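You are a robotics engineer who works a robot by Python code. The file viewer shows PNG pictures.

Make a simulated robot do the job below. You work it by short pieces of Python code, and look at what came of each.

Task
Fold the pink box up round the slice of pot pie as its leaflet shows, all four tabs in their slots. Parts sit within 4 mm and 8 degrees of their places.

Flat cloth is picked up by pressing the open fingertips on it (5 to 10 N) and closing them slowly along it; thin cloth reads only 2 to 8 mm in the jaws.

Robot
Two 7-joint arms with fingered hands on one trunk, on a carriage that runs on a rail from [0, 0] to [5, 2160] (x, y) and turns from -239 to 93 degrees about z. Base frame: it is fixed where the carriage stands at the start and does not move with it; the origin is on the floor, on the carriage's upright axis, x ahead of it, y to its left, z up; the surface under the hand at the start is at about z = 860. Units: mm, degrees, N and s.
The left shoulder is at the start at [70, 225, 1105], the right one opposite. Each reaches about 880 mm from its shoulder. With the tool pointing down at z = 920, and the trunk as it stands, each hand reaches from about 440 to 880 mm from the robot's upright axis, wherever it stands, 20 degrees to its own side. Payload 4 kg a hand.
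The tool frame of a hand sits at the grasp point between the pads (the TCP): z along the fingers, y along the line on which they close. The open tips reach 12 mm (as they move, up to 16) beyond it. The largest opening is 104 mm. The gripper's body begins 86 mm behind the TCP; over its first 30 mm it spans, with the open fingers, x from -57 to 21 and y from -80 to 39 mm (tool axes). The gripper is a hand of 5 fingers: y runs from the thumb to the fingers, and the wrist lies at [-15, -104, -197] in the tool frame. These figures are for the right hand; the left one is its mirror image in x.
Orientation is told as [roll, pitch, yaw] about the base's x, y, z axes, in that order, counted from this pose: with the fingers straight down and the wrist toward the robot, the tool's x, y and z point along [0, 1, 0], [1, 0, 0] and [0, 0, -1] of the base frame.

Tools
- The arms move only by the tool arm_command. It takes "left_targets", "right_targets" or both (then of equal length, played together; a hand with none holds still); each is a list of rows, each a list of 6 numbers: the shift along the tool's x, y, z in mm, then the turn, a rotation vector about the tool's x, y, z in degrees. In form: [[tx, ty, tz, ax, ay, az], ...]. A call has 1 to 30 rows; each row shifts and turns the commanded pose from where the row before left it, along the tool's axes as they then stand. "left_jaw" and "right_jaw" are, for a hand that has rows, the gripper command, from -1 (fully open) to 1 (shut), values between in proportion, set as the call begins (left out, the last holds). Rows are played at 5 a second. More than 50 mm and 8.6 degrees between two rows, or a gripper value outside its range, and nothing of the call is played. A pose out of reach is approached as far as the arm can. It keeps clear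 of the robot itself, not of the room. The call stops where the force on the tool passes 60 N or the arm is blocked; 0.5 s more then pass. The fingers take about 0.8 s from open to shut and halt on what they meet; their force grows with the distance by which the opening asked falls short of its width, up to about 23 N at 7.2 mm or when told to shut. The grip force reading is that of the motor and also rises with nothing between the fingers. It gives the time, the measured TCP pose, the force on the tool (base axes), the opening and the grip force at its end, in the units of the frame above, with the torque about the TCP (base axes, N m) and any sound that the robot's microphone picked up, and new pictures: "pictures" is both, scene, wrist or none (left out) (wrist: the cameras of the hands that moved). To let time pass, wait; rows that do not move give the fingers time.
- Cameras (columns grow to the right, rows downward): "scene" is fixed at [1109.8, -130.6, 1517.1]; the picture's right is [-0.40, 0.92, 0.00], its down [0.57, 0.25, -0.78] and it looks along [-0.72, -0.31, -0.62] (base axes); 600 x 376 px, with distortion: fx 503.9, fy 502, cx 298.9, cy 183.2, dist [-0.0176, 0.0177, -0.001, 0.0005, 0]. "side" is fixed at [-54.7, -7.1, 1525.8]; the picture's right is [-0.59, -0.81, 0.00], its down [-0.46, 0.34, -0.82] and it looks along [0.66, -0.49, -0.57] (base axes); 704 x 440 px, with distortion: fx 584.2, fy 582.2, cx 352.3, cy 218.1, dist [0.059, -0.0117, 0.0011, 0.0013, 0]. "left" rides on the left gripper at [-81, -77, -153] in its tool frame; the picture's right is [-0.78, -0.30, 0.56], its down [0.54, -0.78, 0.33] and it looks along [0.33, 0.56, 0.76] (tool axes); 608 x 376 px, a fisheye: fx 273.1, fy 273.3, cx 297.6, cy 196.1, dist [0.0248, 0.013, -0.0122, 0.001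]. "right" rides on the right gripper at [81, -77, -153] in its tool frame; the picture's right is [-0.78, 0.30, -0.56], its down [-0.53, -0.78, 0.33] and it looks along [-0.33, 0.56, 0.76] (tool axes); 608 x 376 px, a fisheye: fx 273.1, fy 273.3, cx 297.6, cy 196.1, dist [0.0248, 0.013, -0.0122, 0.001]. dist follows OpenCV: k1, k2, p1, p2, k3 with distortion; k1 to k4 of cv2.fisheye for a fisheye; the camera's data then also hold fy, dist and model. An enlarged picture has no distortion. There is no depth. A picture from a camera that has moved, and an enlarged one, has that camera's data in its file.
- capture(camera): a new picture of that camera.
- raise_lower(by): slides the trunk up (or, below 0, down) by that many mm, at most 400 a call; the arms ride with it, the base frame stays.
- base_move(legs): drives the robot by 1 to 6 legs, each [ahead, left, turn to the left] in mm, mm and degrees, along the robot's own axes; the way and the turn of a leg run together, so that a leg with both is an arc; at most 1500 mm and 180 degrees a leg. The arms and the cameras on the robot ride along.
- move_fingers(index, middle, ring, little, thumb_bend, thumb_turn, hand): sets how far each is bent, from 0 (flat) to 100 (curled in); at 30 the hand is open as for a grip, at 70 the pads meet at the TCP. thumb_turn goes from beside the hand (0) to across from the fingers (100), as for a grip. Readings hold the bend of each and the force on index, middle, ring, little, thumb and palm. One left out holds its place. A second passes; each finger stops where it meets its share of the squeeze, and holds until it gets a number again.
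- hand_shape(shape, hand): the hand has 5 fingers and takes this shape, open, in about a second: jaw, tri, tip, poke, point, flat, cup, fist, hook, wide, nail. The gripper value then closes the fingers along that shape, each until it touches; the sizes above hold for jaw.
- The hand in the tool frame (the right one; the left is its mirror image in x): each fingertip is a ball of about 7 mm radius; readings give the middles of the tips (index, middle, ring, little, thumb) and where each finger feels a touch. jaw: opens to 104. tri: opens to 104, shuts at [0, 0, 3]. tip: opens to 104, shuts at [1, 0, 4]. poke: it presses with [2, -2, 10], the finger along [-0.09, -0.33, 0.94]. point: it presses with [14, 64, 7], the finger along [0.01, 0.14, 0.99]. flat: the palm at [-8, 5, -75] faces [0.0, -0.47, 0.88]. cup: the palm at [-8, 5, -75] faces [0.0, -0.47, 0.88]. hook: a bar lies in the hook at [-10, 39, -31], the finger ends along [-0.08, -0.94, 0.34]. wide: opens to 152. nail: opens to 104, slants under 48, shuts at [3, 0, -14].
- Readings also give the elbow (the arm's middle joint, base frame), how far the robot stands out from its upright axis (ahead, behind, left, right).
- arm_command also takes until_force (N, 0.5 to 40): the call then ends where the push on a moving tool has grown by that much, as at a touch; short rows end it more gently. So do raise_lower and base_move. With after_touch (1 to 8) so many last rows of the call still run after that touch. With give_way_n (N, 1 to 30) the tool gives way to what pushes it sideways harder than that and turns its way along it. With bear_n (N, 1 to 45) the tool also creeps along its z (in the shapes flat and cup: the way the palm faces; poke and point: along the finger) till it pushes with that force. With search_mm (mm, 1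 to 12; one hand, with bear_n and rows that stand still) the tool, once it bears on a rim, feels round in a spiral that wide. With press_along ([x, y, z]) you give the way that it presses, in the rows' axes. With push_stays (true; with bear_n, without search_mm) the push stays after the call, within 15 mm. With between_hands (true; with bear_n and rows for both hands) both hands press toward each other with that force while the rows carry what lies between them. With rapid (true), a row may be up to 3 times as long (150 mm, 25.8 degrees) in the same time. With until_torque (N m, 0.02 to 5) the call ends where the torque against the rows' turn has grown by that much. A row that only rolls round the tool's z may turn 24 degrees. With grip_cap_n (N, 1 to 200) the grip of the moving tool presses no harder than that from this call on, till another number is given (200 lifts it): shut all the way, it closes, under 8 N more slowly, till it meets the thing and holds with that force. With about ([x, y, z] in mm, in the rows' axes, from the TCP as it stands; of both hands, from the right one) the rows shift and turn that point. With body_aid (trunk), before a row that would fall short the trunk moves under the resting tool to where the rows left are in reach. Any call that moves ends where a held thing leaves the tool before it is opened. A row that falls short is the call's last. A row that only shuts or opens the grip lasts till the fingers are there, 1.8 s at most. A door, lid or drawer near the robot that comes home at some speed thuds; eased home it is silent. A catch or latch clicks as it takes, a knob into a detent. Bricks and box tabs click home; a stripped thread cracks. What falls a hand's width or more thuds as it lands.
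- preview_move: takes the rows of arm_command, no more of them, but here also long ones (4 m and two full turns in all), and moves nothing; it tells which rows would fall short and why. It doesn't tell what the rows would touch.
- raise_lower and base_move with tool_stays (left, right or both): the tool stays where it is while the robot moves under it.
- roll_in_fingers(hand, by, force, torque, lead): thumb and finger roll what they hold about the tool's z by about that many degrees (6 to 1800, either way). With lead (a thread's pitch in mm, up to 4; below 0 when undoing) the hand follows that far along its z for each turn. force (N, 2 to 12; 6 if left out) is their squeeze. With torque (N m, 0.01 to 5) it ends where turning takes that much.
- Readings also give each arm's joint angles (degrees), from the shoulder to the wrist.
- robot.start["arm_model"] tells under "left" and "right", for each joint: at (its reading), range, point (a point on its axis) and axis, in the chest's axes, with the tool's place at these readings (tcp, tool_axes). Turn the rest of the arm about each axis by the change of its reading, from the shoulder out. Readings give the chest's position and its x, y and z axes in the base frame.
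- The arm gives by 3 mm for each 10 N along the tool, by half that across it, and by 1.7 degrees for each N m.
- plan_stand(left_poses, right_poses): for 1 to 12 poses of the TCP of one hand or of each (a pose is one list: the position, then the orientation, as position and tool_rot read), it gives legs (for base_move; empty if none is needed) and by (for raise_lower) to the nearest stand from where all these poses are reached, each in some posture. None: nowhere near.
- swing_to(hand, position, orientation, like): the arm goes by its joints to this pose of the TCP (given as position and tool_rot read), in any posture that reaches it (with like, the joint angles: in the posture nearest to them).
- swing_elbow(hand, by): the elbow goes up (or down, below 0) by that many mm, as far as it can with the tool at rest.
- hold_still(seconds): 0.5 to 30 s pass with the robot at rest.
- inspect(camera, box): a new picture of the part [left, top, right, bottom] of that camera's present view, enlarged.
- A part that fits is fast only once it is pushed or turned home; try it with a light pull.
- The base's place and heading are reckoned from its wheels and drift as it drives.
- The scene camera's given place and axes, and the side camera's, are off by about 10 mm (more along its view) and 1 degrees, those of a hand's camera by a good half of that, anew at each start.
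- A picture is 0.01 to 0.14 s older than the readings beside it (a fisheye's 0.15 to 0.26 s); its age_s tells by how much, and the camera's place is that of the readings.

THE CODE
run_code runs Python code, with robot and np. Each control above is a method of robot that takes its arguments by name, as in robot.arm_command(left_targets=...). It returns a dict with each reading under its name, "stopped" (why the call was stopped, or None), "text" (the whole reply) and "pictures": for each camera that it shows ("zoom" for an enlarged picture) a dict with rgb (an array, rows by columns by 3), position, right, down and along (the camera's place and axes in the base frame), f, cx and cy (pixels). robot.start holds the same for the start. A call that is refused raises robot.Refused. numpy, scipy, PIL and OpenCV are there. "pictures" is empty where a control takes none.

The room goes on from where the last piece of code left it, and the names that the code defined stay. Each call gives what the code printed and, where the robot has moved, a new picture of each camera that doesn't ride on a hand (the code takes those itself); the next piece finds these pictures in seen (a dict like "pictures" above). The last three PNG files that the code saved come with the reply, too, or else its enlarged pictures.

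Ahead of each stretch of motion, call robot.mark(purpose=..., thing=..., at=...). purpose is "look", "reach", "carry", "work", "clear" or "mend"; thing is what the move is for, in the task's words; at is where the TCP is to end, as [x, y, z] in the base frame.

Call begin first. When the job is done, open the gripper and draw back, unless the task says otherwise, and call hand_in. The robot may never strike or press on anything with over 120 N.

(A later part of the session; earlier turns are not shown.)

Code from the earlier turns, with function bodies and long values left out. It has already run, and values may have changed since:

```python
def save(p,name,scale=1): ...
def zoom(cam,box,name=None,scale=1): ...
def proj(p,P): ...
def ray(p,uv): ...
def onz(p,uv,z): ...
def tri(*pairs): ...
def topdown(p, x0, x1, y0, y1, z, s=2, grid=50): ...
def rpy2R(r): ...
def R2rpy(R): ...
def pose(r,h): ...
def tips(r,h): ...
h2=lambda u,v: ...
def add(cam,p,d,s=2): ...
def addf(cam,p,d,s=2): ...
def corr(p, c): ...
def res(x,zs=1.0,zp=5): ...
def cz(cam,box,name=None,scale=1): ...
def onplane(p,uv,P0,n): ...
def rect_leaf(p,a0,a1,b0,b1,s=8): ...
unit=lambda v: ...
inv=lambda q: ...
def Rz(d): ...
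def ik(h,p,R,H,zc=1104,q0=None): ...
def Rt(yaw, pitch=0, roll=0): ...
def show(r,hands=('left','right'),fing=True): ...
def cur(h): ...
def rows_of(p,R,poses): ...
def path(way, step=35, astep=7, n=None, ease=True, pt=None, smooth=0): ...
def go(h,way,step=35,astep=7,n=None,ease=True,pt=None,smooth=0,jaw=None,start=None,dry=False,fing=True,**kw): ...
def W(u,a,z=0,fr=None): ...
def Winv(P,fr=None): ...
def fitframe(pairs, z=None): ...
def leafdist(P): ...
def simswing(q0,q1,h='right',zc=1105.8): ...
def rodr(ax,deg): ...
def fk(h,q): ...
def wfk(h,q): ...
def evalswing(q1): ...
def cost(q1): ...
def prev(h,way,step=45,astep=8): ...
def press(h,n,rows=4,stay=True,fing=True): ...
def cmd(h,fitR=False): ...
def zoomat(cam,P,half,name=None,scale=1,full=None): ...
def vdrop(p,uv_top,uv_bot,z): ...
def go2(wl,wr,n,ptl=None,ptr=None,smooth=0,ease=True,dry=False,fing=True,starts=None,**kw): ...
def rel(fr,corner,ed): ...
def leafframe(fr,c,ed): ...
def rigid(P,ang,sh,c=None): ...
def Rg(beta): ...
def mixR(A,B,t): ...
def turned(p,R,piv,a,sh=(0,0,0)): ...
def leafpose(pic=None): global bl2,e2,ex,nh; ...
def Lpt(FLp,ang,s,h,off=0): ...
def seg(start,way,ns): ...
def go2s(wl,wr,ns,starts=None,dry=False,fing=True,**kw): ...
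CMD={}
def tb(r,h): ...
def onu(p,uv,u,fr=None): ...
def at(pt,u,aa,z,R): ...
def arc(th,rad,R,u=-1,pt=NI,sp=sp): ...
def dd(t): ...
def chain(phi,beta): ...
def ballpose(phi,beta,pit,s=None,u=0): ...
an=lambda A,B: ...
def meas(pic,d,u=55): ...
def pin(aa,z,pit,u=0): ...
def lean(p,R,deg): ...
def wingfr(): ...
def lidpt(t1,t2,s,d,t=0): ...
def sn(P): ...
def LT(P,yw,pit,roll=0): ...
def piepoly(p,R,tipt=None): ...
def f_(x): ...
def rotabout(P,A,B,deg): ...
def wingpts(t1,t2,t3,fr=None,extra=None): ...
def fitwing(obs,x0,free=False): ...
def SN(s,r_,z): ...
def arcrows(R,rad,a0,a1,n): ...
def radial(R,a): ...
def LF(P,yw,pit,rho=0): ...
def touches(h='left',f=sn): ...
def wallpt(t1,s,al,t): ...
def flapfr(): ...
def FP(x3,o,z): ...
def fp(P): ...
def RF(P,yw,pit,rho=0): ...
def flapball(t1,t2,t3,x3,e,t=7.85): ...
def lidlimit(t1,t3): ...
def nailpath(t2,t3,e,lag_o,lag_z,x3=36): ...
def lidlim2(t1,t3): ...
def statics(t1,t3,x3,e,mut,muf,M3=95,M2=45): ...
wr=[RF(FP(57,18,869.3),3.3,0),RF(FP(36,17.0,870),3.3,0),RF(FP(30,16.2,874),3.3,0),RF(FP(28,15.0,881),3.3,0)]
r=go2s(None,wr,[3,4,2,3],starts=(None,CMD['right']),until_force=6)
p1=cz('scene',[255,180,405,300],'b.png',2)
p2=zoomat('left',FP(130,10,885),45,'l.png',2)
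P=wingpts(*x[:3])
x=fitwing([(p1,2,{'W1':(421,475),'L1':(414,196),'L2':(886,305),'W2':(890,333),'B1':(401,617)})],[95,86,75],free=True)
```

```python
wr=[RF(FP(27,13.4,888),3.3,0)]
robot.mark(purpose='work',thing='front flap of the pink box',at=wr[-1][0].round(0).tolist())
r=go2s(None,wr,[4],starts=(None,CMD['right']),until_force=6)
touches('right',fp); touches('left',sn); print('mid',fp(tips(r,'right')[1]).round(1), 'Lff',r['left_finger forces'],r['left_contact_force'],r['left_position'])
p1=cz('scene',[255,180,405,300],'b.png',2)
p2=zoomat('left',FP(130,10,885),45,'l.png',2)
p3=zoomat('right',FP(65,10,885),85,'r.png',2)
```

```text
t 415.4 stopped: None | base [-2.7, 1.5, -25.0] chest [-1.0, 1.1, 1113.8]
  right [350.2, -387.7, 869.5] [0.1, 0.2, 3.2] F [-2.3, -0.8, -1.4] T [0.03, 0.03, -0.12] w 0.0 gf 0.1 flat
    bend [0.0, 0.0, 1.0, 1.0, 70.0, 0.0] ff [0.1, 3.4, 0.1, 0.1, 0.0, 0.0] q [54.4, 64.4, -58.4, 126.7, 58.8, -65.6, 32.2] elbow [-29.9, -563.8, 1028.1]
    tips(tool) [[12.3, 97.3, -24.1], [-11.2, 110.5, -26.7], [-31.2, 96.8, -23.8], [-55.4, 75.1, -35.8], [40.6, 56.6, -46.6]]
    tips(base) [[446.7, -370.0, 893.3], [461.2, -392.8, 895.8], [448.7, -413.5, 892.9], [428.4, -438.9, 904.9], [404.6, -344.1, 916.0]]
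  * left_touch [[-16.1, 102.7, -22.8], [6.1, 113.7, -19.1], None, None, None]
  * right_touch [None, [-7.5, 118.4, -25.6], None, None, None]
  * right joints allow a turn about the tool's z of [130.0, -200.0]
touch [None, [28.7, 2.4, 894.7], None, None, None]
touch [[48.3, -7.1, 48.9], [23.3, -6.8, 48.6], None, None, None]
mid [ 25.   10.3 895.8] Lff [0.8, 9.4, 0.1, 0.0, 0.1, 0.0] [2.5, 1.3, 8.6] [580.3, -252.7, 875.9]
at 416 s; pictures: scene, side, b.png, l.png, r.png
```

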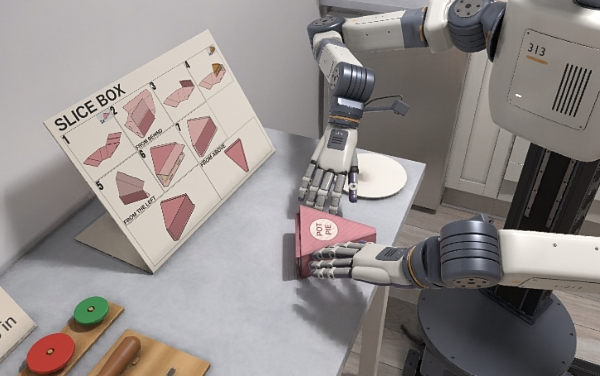

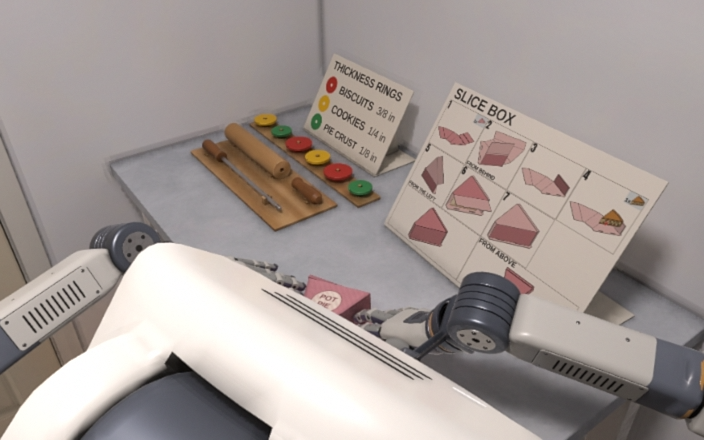

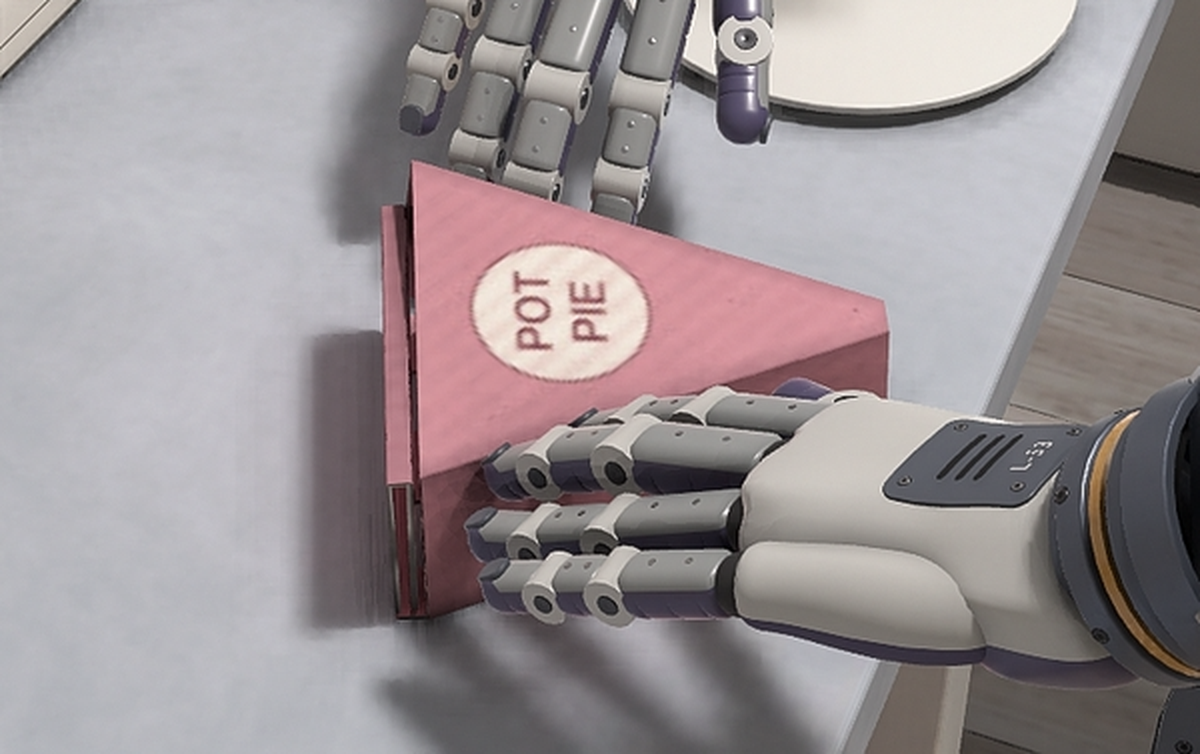

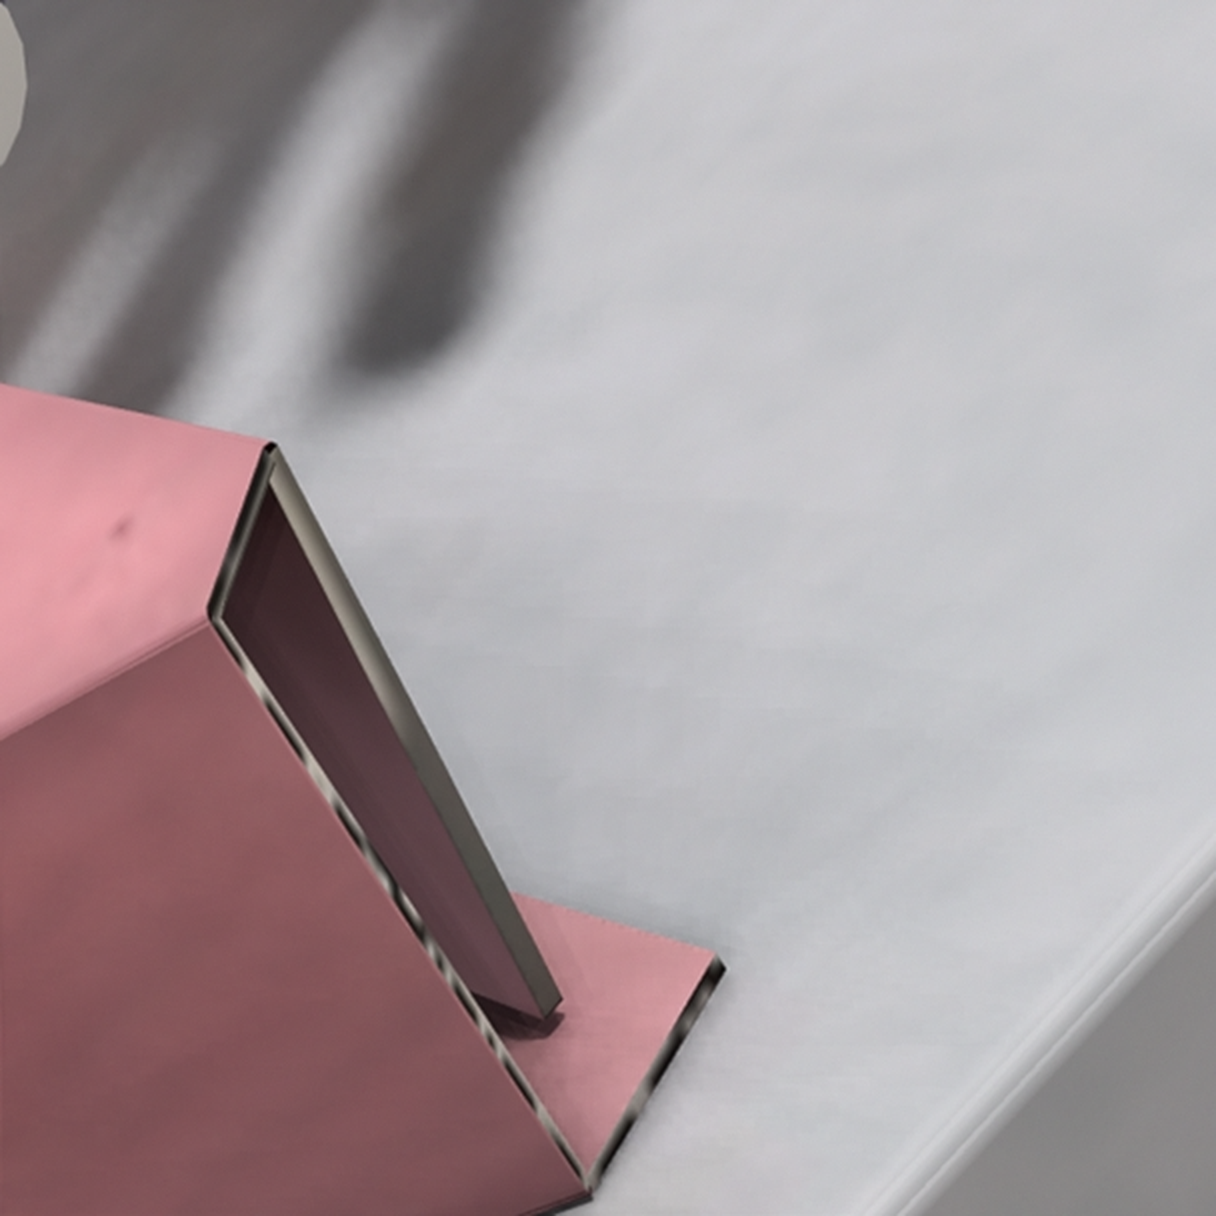

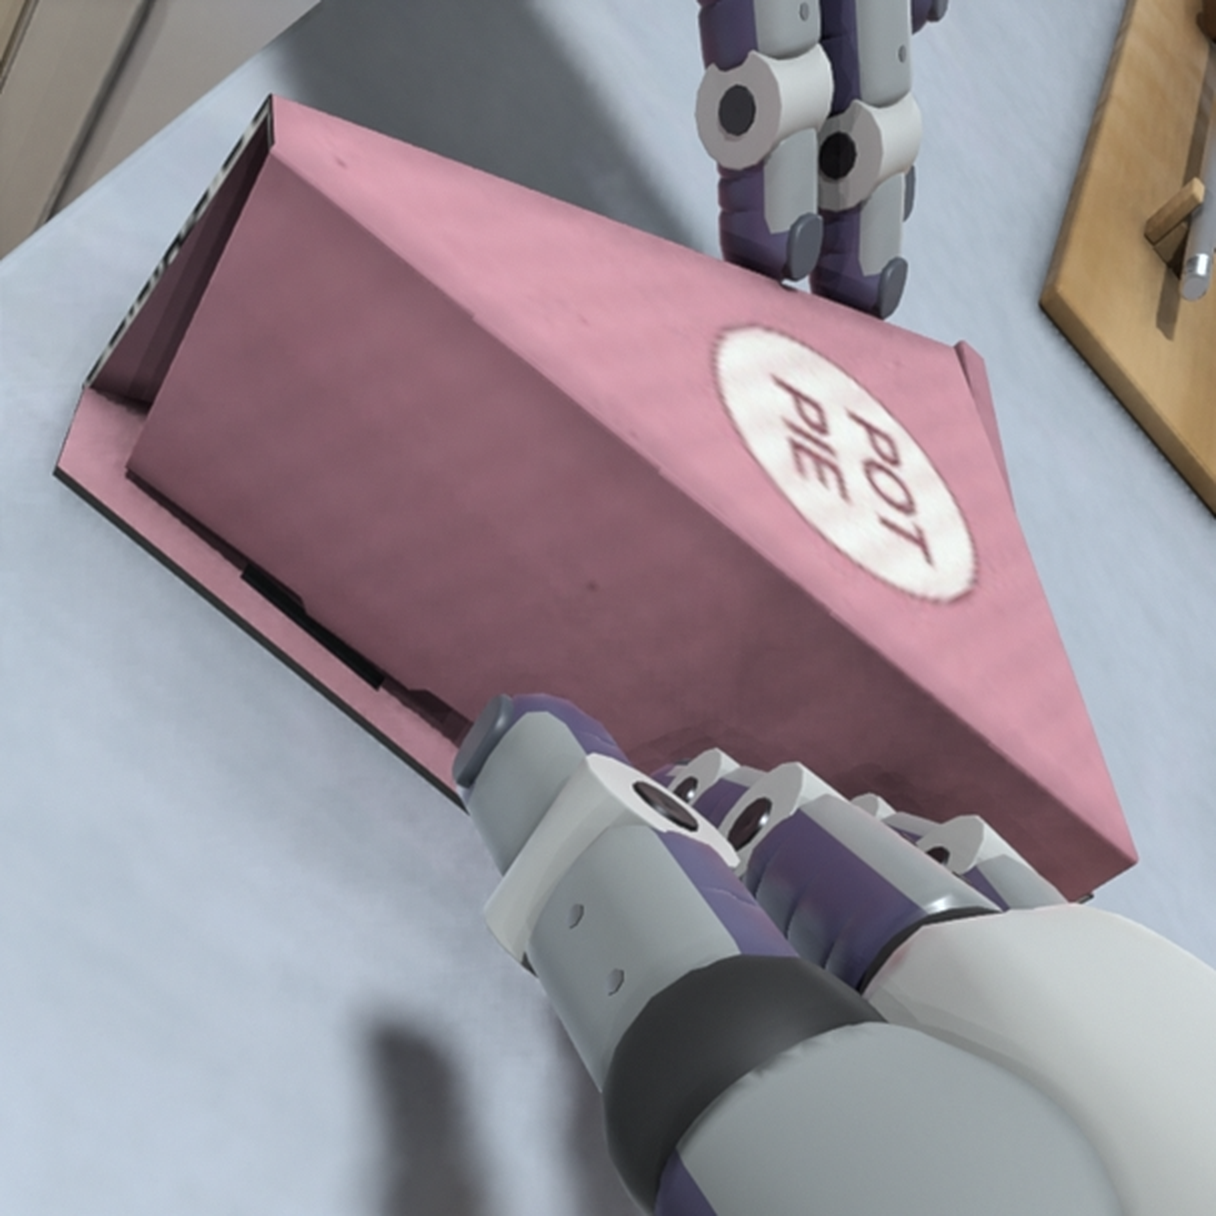

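```python
x=fitwing([(p2,2,{'L2':(273,455),'F2':(553,1008),'W2':(215,615),'B6':(591,1190),'B5':(721,964)})],[95,80,95],free=True)
P=wingpts(*x[:3]); print({k:fp(P[k]).round(1).tolist() for k in ('L1','L2','F1','F2','T3','T4','S3','S4')})
x2=fitwing([(p1,2,{'W1':(421,475),'L1':(413,162),'L2':(883,300),'W2':(888,332),'B1':(401,618)})],[95,80,95],free=True)
x3=fitwing([(p3,2,{'W2':(271,99),'L2':(273,148),'F2':(127,470),'L1':(1135,860),'W1':(956,348),'B5':(55,469),'B6':(86,385),'S4':(312,625)})],[95,80,95],free=True)
P=wingpts(*x3[:3]); print({k:fp(P[k]).round(1).tolist() for k in ('L1','L2','F1','F2','T3','T4','S3','S4')})
p5=zoomat('right',FP(100,0,864),30,'r2.png',2)
p6=cz('scene',[283,195,323,245],'b2.png',2)
```

```text
angles [96.4 76.6 98.9  2.3 -3.4  0.9] res [0.2 0.  0.2 0.1 0.1]
{'L1': [-3.2, 3.6, 924.5], 'L2': [135.9, 4.0, 912.7], 'F1': [-6.6, 0.4, 876.2], 'F2': [131.4, 0.8, 864.4], 'T3': [27.1, 0.3, 870.8], 'T4': [91.8, 0.5, 865.4], 'S3': [35.2, -0.3, 862.1], 'S4': [100.0, -0.0, 862.1]}
angles [97.  76.  95.   0.5 -0.3  0.3] res [0.1 0.2 0.7 0.8 0.3]
angles [96.5 78.3 96.7 -1.8 -1.4  1.6] res [0.5 0.4 0.6 1.9 1.5 0.1 0.8 0.4]
{'L1': [-3.5, 3.9, 921.2], 'L2': [135.8, 4.1, 912.4], 'F1': [-5.8, 1.4, 872.8], 'F2': [132.4, 1.6, 864.0], 'T3': [28.0, 1.3, 868.2], 'T4': [92.7, 1.4, 864.1], 'S3': [35.2, -0.3, 862.1], 'S4': [100.0, -0.0, 862.1]}
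at 416 s; pictures: r2.png, b2.png
```

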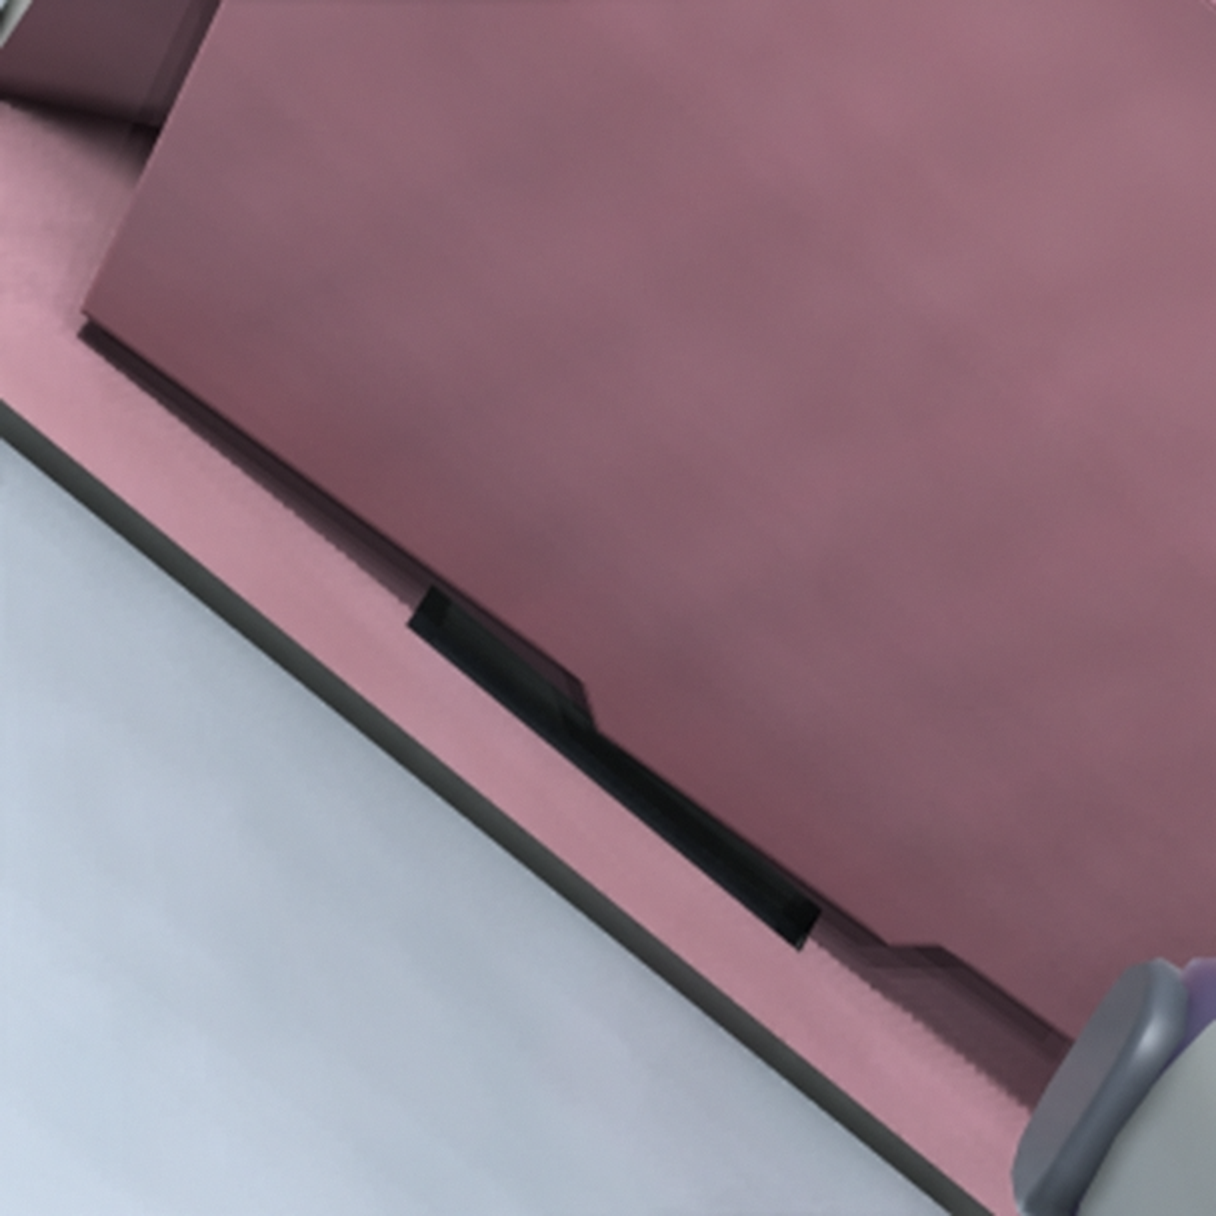

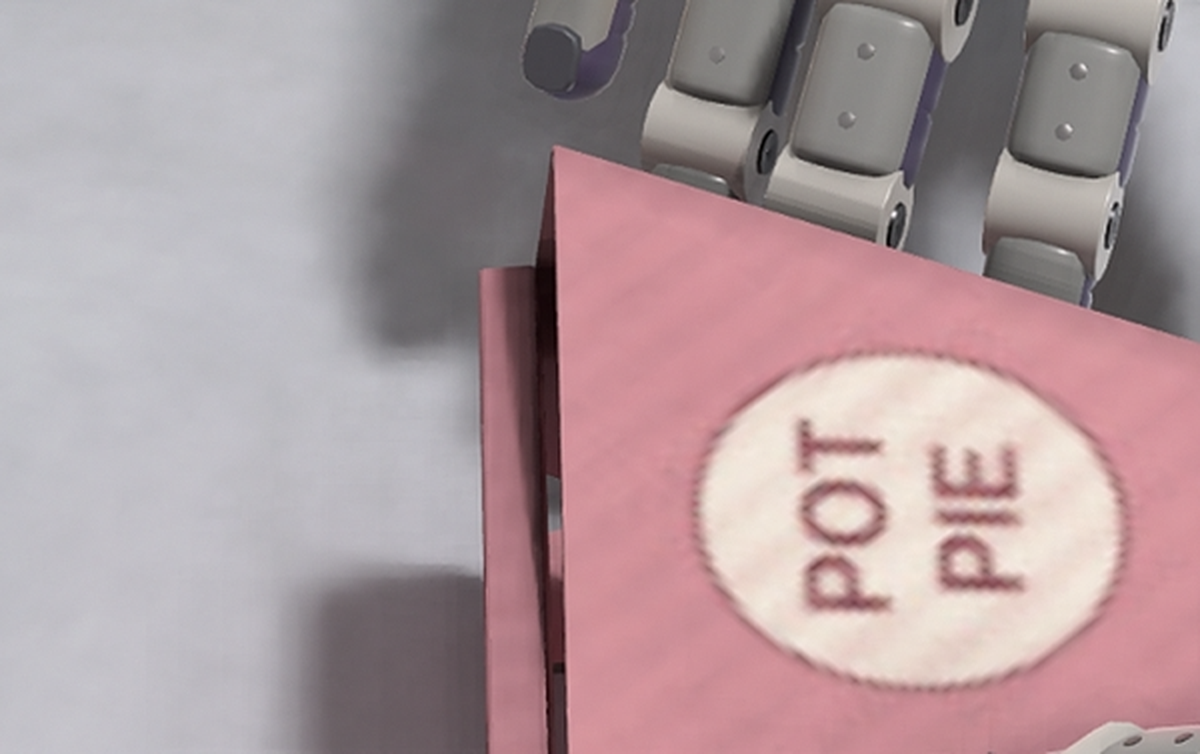

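```python
r=robot.hold_still(seconds=0.5); show(r,['right'])
touches('right',fp); print('mid',fp(tips(r,'right')[1]).round(1))
p2=zoomat('left',FP(130,10,885),45,'l.png',2)
p7=zoomat('left',FP(30,30,900),40,'l2.png',2)
p6=cz('scene',[295,175,355,225],'b2.png',2)
```

```text
t 416.0 stopped: None | base [-2.7, 1.5, -25.0] chest [-0.9, 1.1, 1113.8]
  right [350.5, -387.6, 869.6] [0.1, 0.1, 3.2] F [-1.8, -0.6, -0.5] T [0.03, 0.04, -0.06] w 0.0 gf 0.1 flat
    bend [0.0, 0.0, 1.0, 1.0, 70.0, 0.0] ff [0.0, 1.9, 0.0, 0.0, 0.0, 0.0] q [54.3, 64.4, -58.4, 126.7, 58.7, -65.6, 32.3] elbow [-29.9, -563.8, 1028.1]
    tips(tool) [[12.3, 97.3, -24.1], [-9.3, 110.7, -25.3], [-31.2, 96.8, -23.8], [-55.4, 75.1, -35.8], [40.6, 56.6, -46.6]]
    tips(base) [[447.0, -369.9, 893.6], [461.6, -390.7, 894.7], [448.9, -413.4, 893.2], [428.6, -438.8, 905.2], [404.8, -344.0, 916.2]]
  * left_mean force [1.56, 1.04, 8.31]
  * left_touch [[-15.1, 102.1, -22.8], [7.3, 113.9, -19.7], None, None, None]
  * right_mean force [-2.15, -1.11, -0.26]
  * right_touch [None, [-6.0, 117.5, -23.3], None, None, None]
touch [None, [30.3, 3.0, 892.7], None, None, None]
mid [ 27.    9.8 894.7]
at 417 s; pictures: scene, side, l.png, l2.png, b2.png
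```

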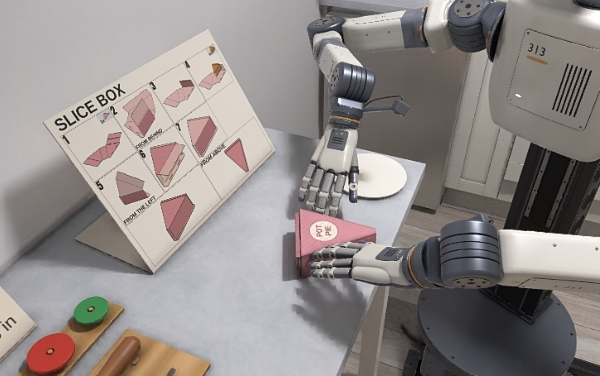

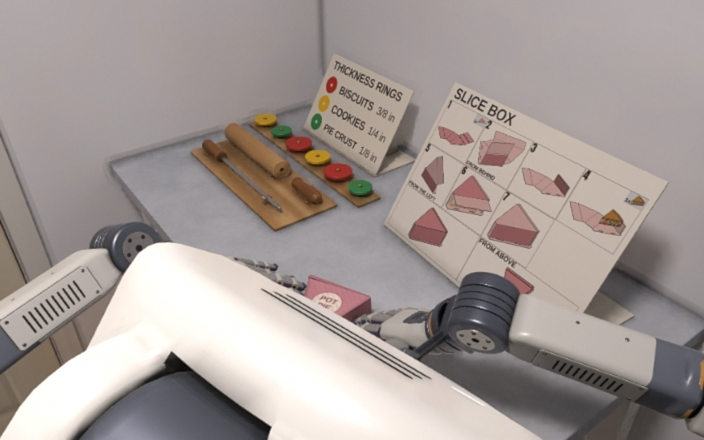

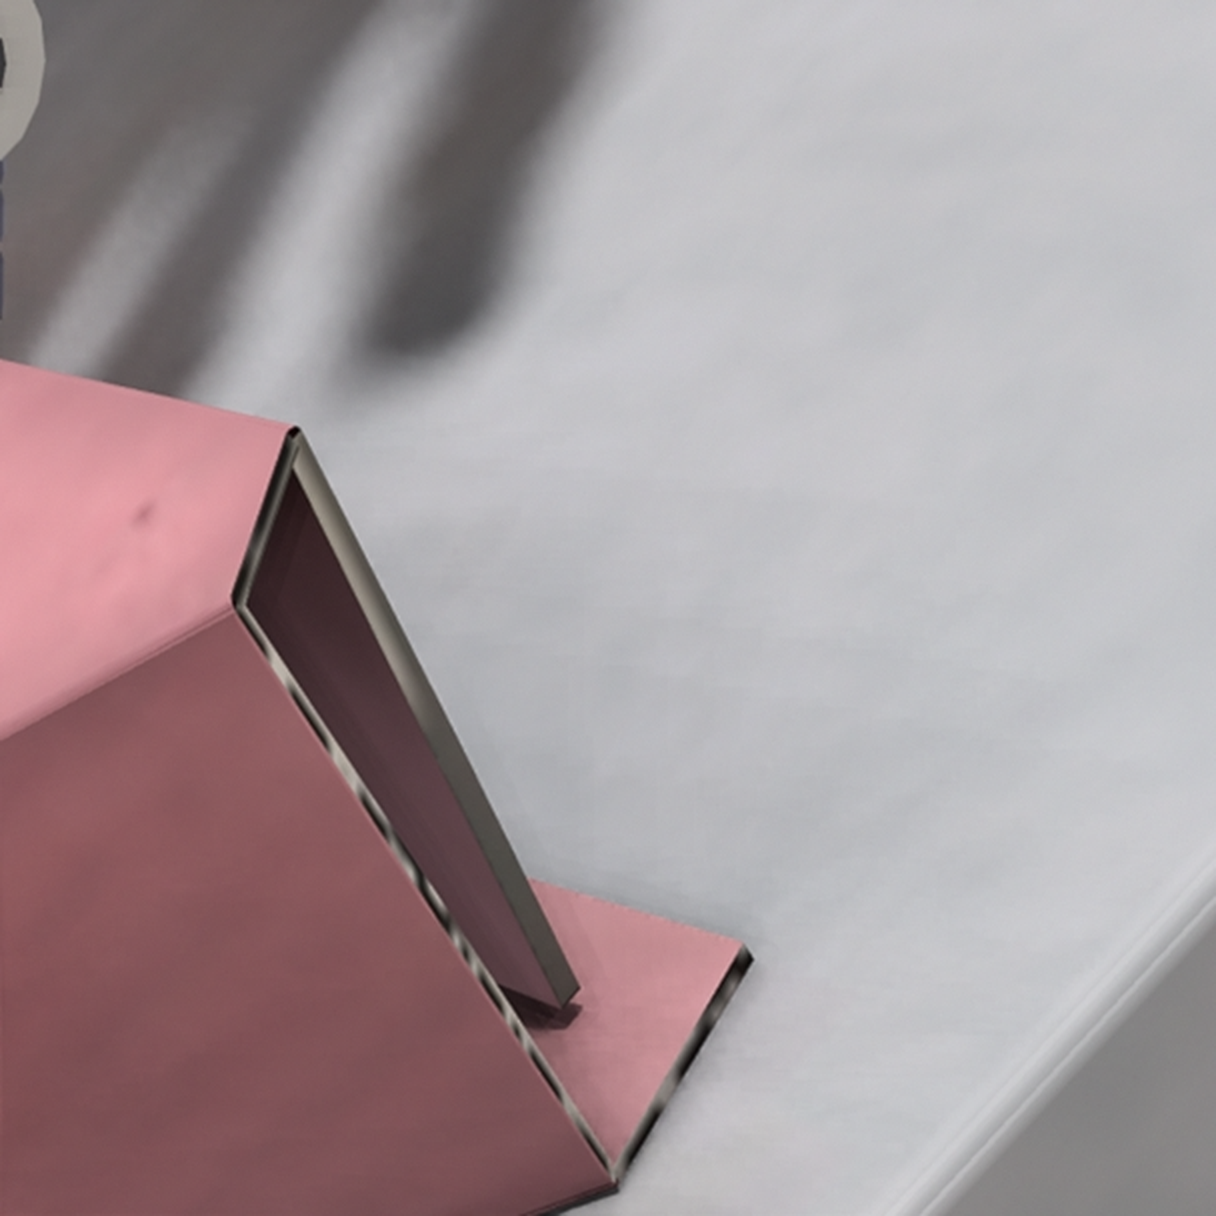

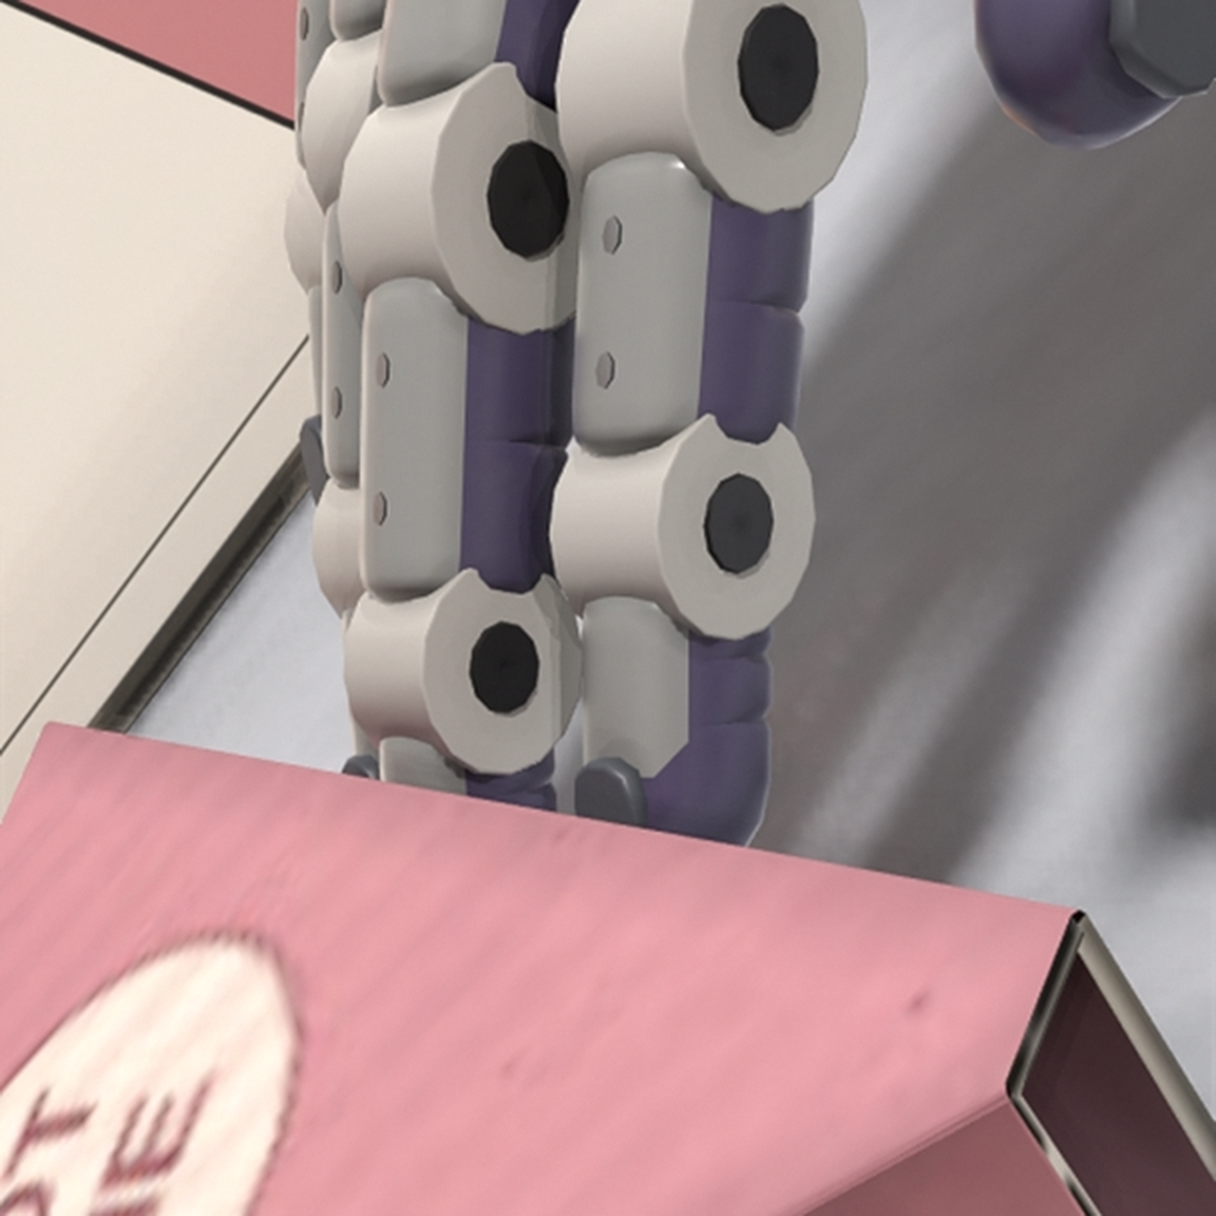

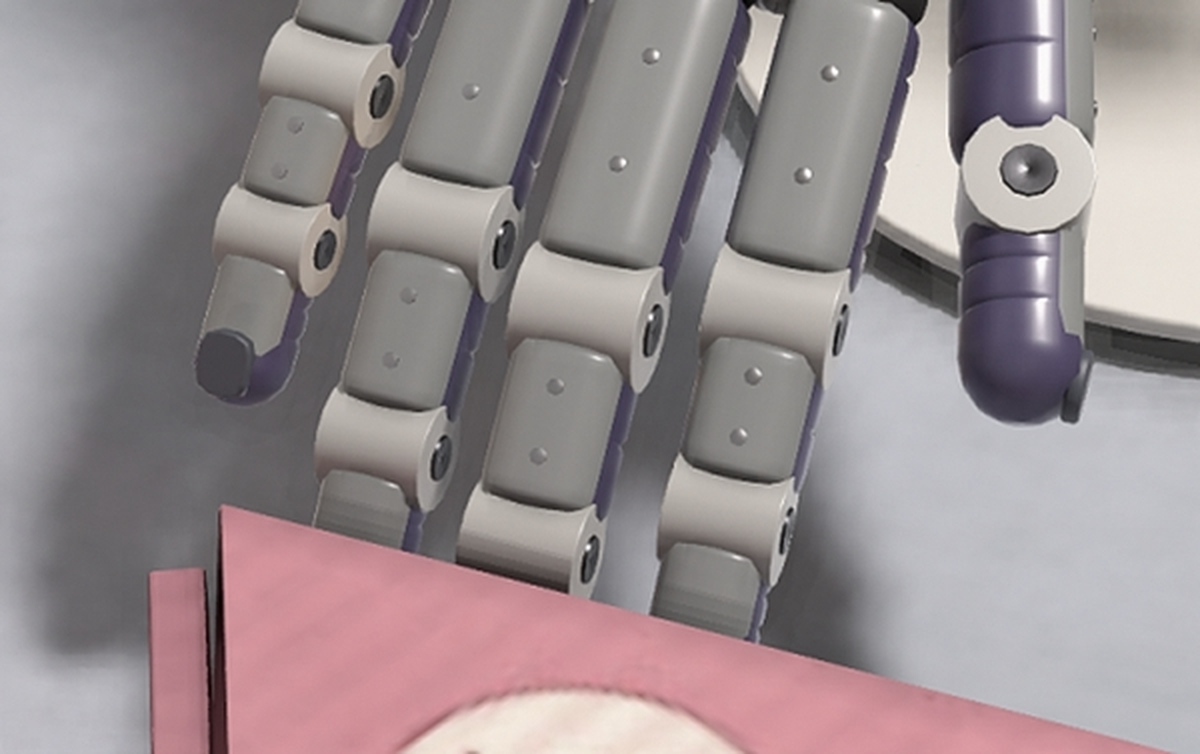

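```python
p1=cz('scene',[255,180,405,300],'b.png',2)
p3=zoomat('right',FP(65,10,885),85,'r.png',2)
p5=zoomat('right',FP(100,0,864),30,'r2.png',2)
x=fitwing([(p2,2,{'L2':(296,440),'F2':(571,998),'W2':(240,603),'B6':(617,1184),'B5':(747,954)})],[95,80,95],free=True)
P=wingpts(*x[:3]); print({k:fp(P[k]).round(1).tolist() for k in ('L1','L2','F1','F2','T3','T4','S3','S4')})
```

```text
angles [96.5 75.7 99.6  2.3 -2.2  1.2] res [0.2 0.  0.2 0.1 0.1]
{'L1': [-3.1, 3.5, 925.8], 'L2': [135.8, 4.0, 912.8], 'F1': [-6.9, 0.2, 877.6], 'F2': [130.9, 0.7, 864.6], 'T3': [26.7, 0.2, 871.9], 'T4': [91.3, 0.4, 865.9], 'S3': [35.2, -0.3, 862.1], 'S4': [100.0, -0.0, 862.1]}
at 417 s; pictures: b.png, r.png, r2.png
```

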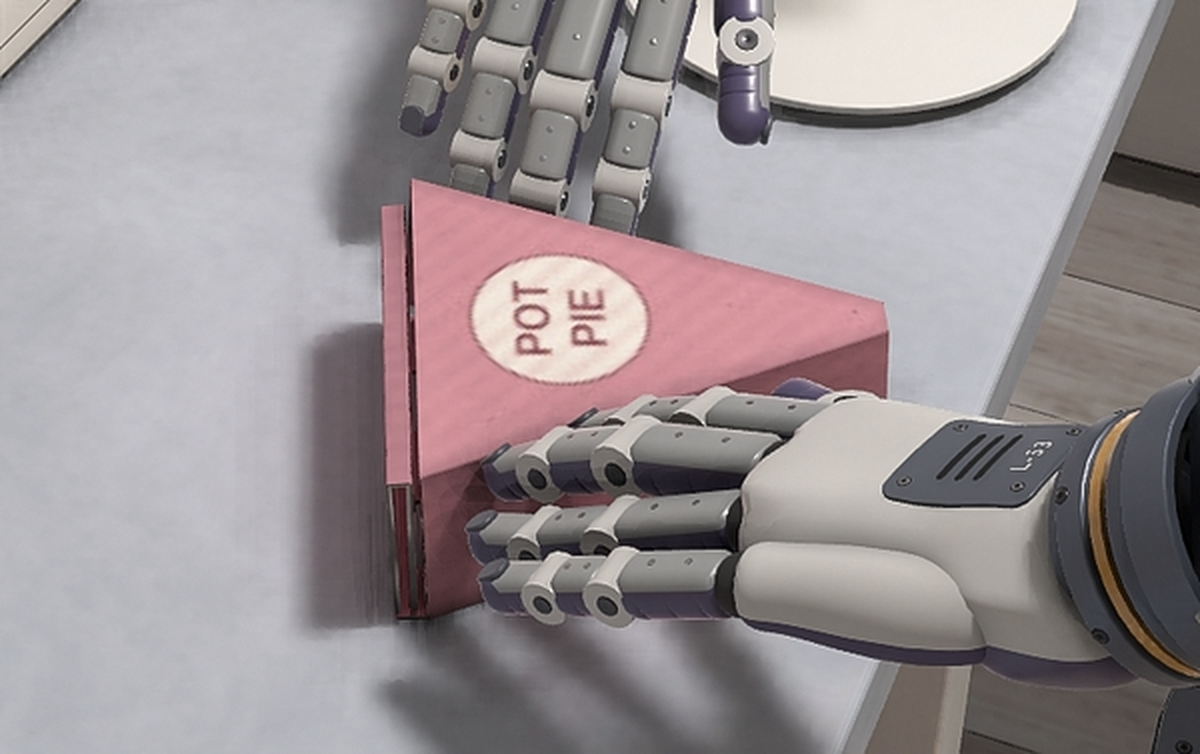

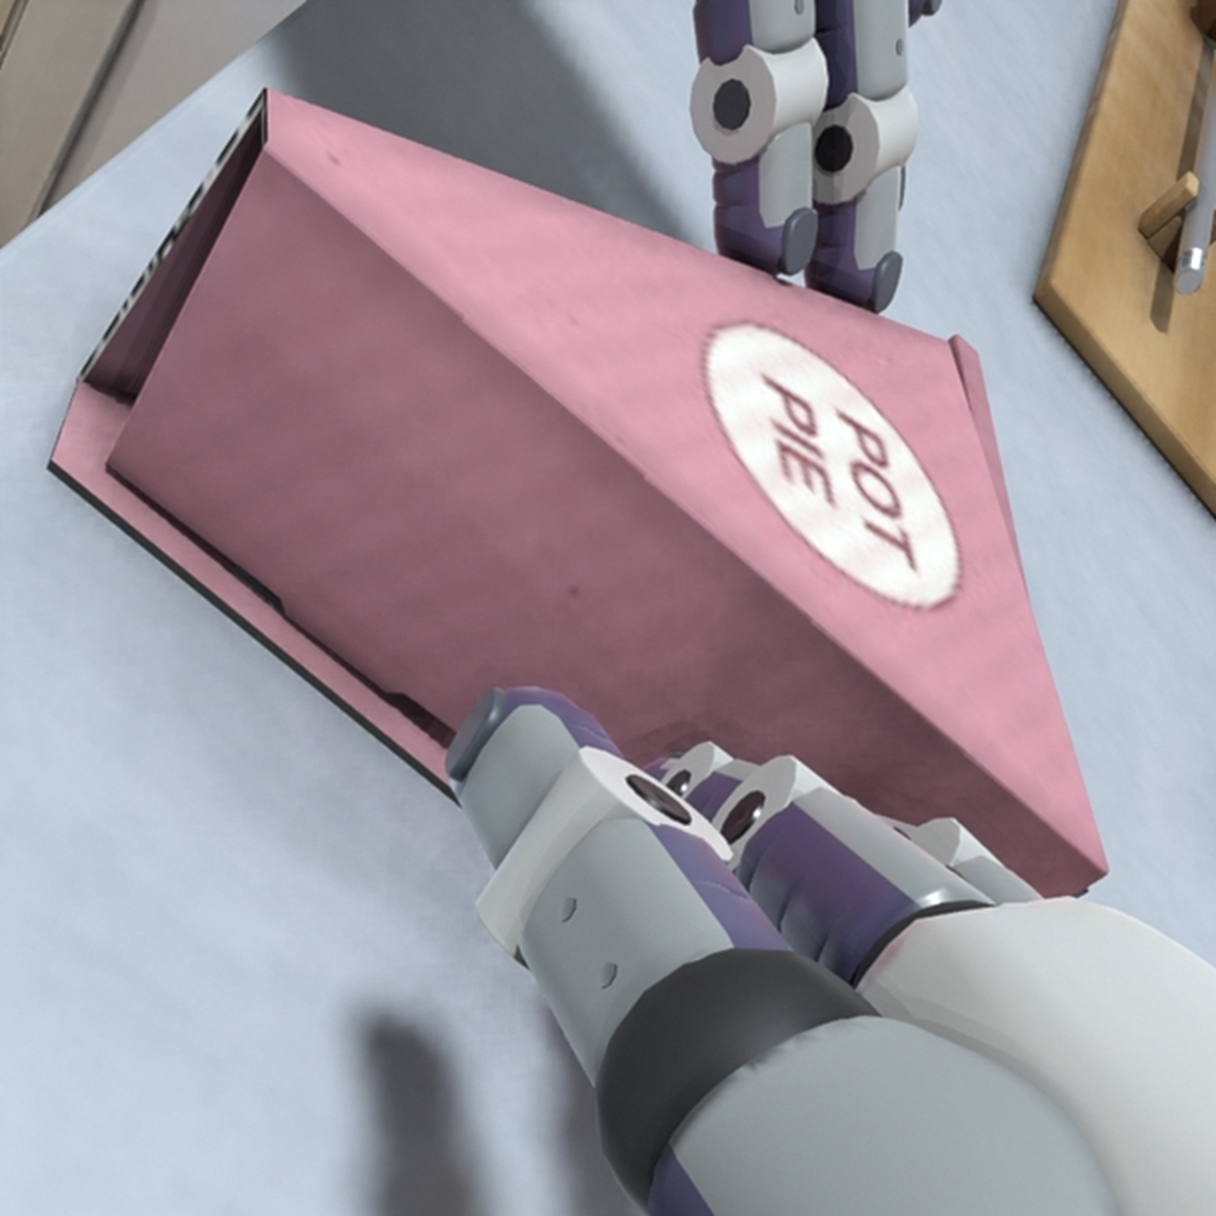

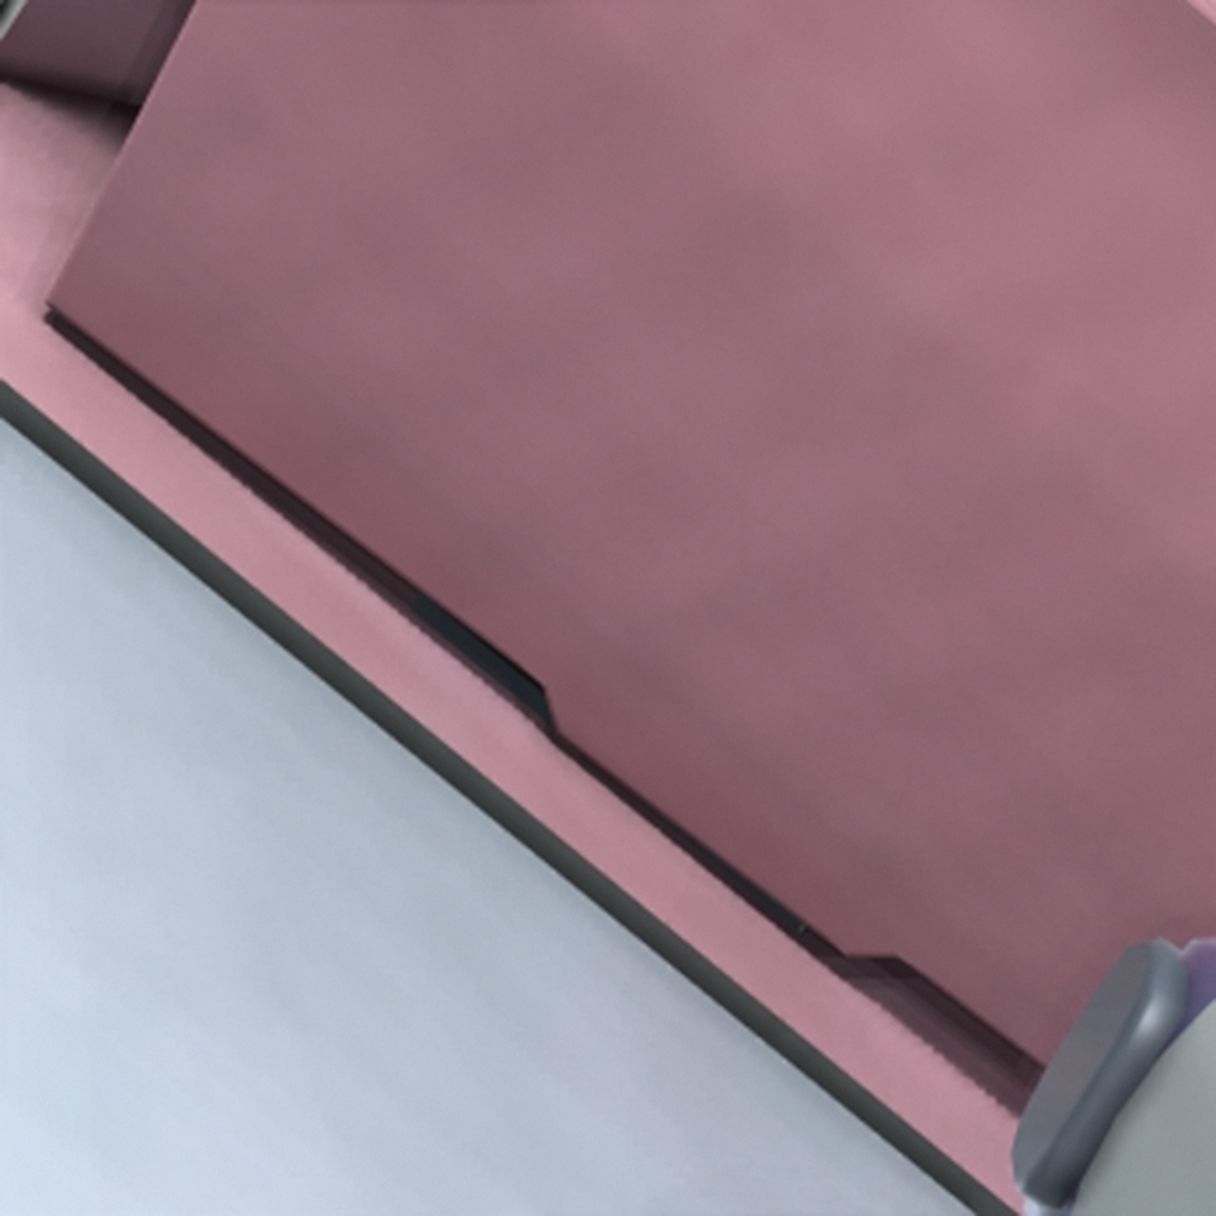

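```python
pl,Rl=CMD['left']
nn3=SN(0,1,0)-SN(0,0,0); print(nn3)
wl=[(pl+6.2*nn3,Rl),(pl+6.2*nn3,Rl)]
wr=[RF(FP(31,11.1,886),3.3,0),RF(FP(33,11.1,877.5),3.3,0)]
robot.mark(purpose='work',thing='front flap tabs into their slots',at=wr[-1][0].round(0).tolist())
r=go2s(wl,wr,[4,4],starts=(CMD['left'],CMD['right']))
touches('right',fp); touches('left',sn); print('mid',fp(tips(r,'right')[1]).round(1))
p1=cz('scene',[255,180,405,300],'b.png',2)
p2=zoomat('left',FP(130,10,885),45,'l.png',2)
p3=zoomat('right',FP(65,10,885),85,'r.png',2)
```

```text
[0.69 0.72 0.  ]
t 418.7 stopped: None | base [-2.7, 1.5, -25.0] chest [-1.4, 1.1, 1113.8]
  left [584.0, -249.8, 876.0] [4.8, -8.0, -106.7] F [1.6, 0.3, 9.0] T [-0.98, 0.27, 0.07] w 0.0 gf 0.0 flat
    bend [0.0, 0.0, 1.0, 0.0, 32.0, 0.0] ff [0.2, 10.3, 0.1, 0.0, 0.1, 0.0] q [75.3, 26.1, -75.0, 73.0, 101.7, -56.6, -45.9] elbow [492.3, 168.0, 1039.9]
    tips(tool) [[-11.0, 95.5, -21.8], [10.9, 106.6, -19.8], [32.0, 94.3, -20.0], [54.9, 76.7, -36.6], [-41.5, 57.0, -47.1]]
    tips(base) [[545.4, -333.9, 909.9], [563.3, -350.8, 911.3], [587.0, -344.9, 911.5], [613.3, -331.9, 927.3], [526.1, -285.1, 927.0]]
  right [352.6, -382.1, 858.7] [0.1, -0.1, 3.3] F [-1.2, -0.4, -0.7] T [0.03, 0.02, -0.03] w 0.0 gf 0.0 flat
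    bend [0.0, 0.0, 1.0, 1.0, 70.0, 0.0] ff [0.1, 1.7, 0.1, 0.0, 0.0, 0.0] q [53.2, 63.4, -59.1, 126.6, 56.5, -65.1, 33.2] elbow [-24.5, -560.3, 1022.3]
    tips(tool) [[12.3, 97.3, -24.1], [-10.9, 108.2, -23.0], [-31.2, 96.8, -23.8], [-55.4, 75.1, -35.8], [40.6, 56.6, -46.6]]
    tips(base) [[449.0, -364.3, 883.0], [461.2, -386.8, 881.9], [451.0, -407.7, 882.6], [430.7, -433.2, 894.5], [406.7, -338.4, 905.5]]
  * left_touch [[-15.2, 102.2, -21.3], [6.3, 113.7, -18.7], None, None, None]
  * right_touch [None, [-6.1, 116.5, -21.6], None, None, None]
  * left joints allow a turn about the tool's z of [60.0, -210.0]
  * right joints allow a turn about the tool's z of [130.0, -210.0]
touch [None, [35.8, 1.7, 880.5], None, None, None]
touch [[47.0, -1.6, 47.9], [22.5, -1.9, 48.7], None, None, None]
mid [ 30.9  10.  881.9]
at 419 s; pictures: scene, side, b.png, l.png, r.png
```

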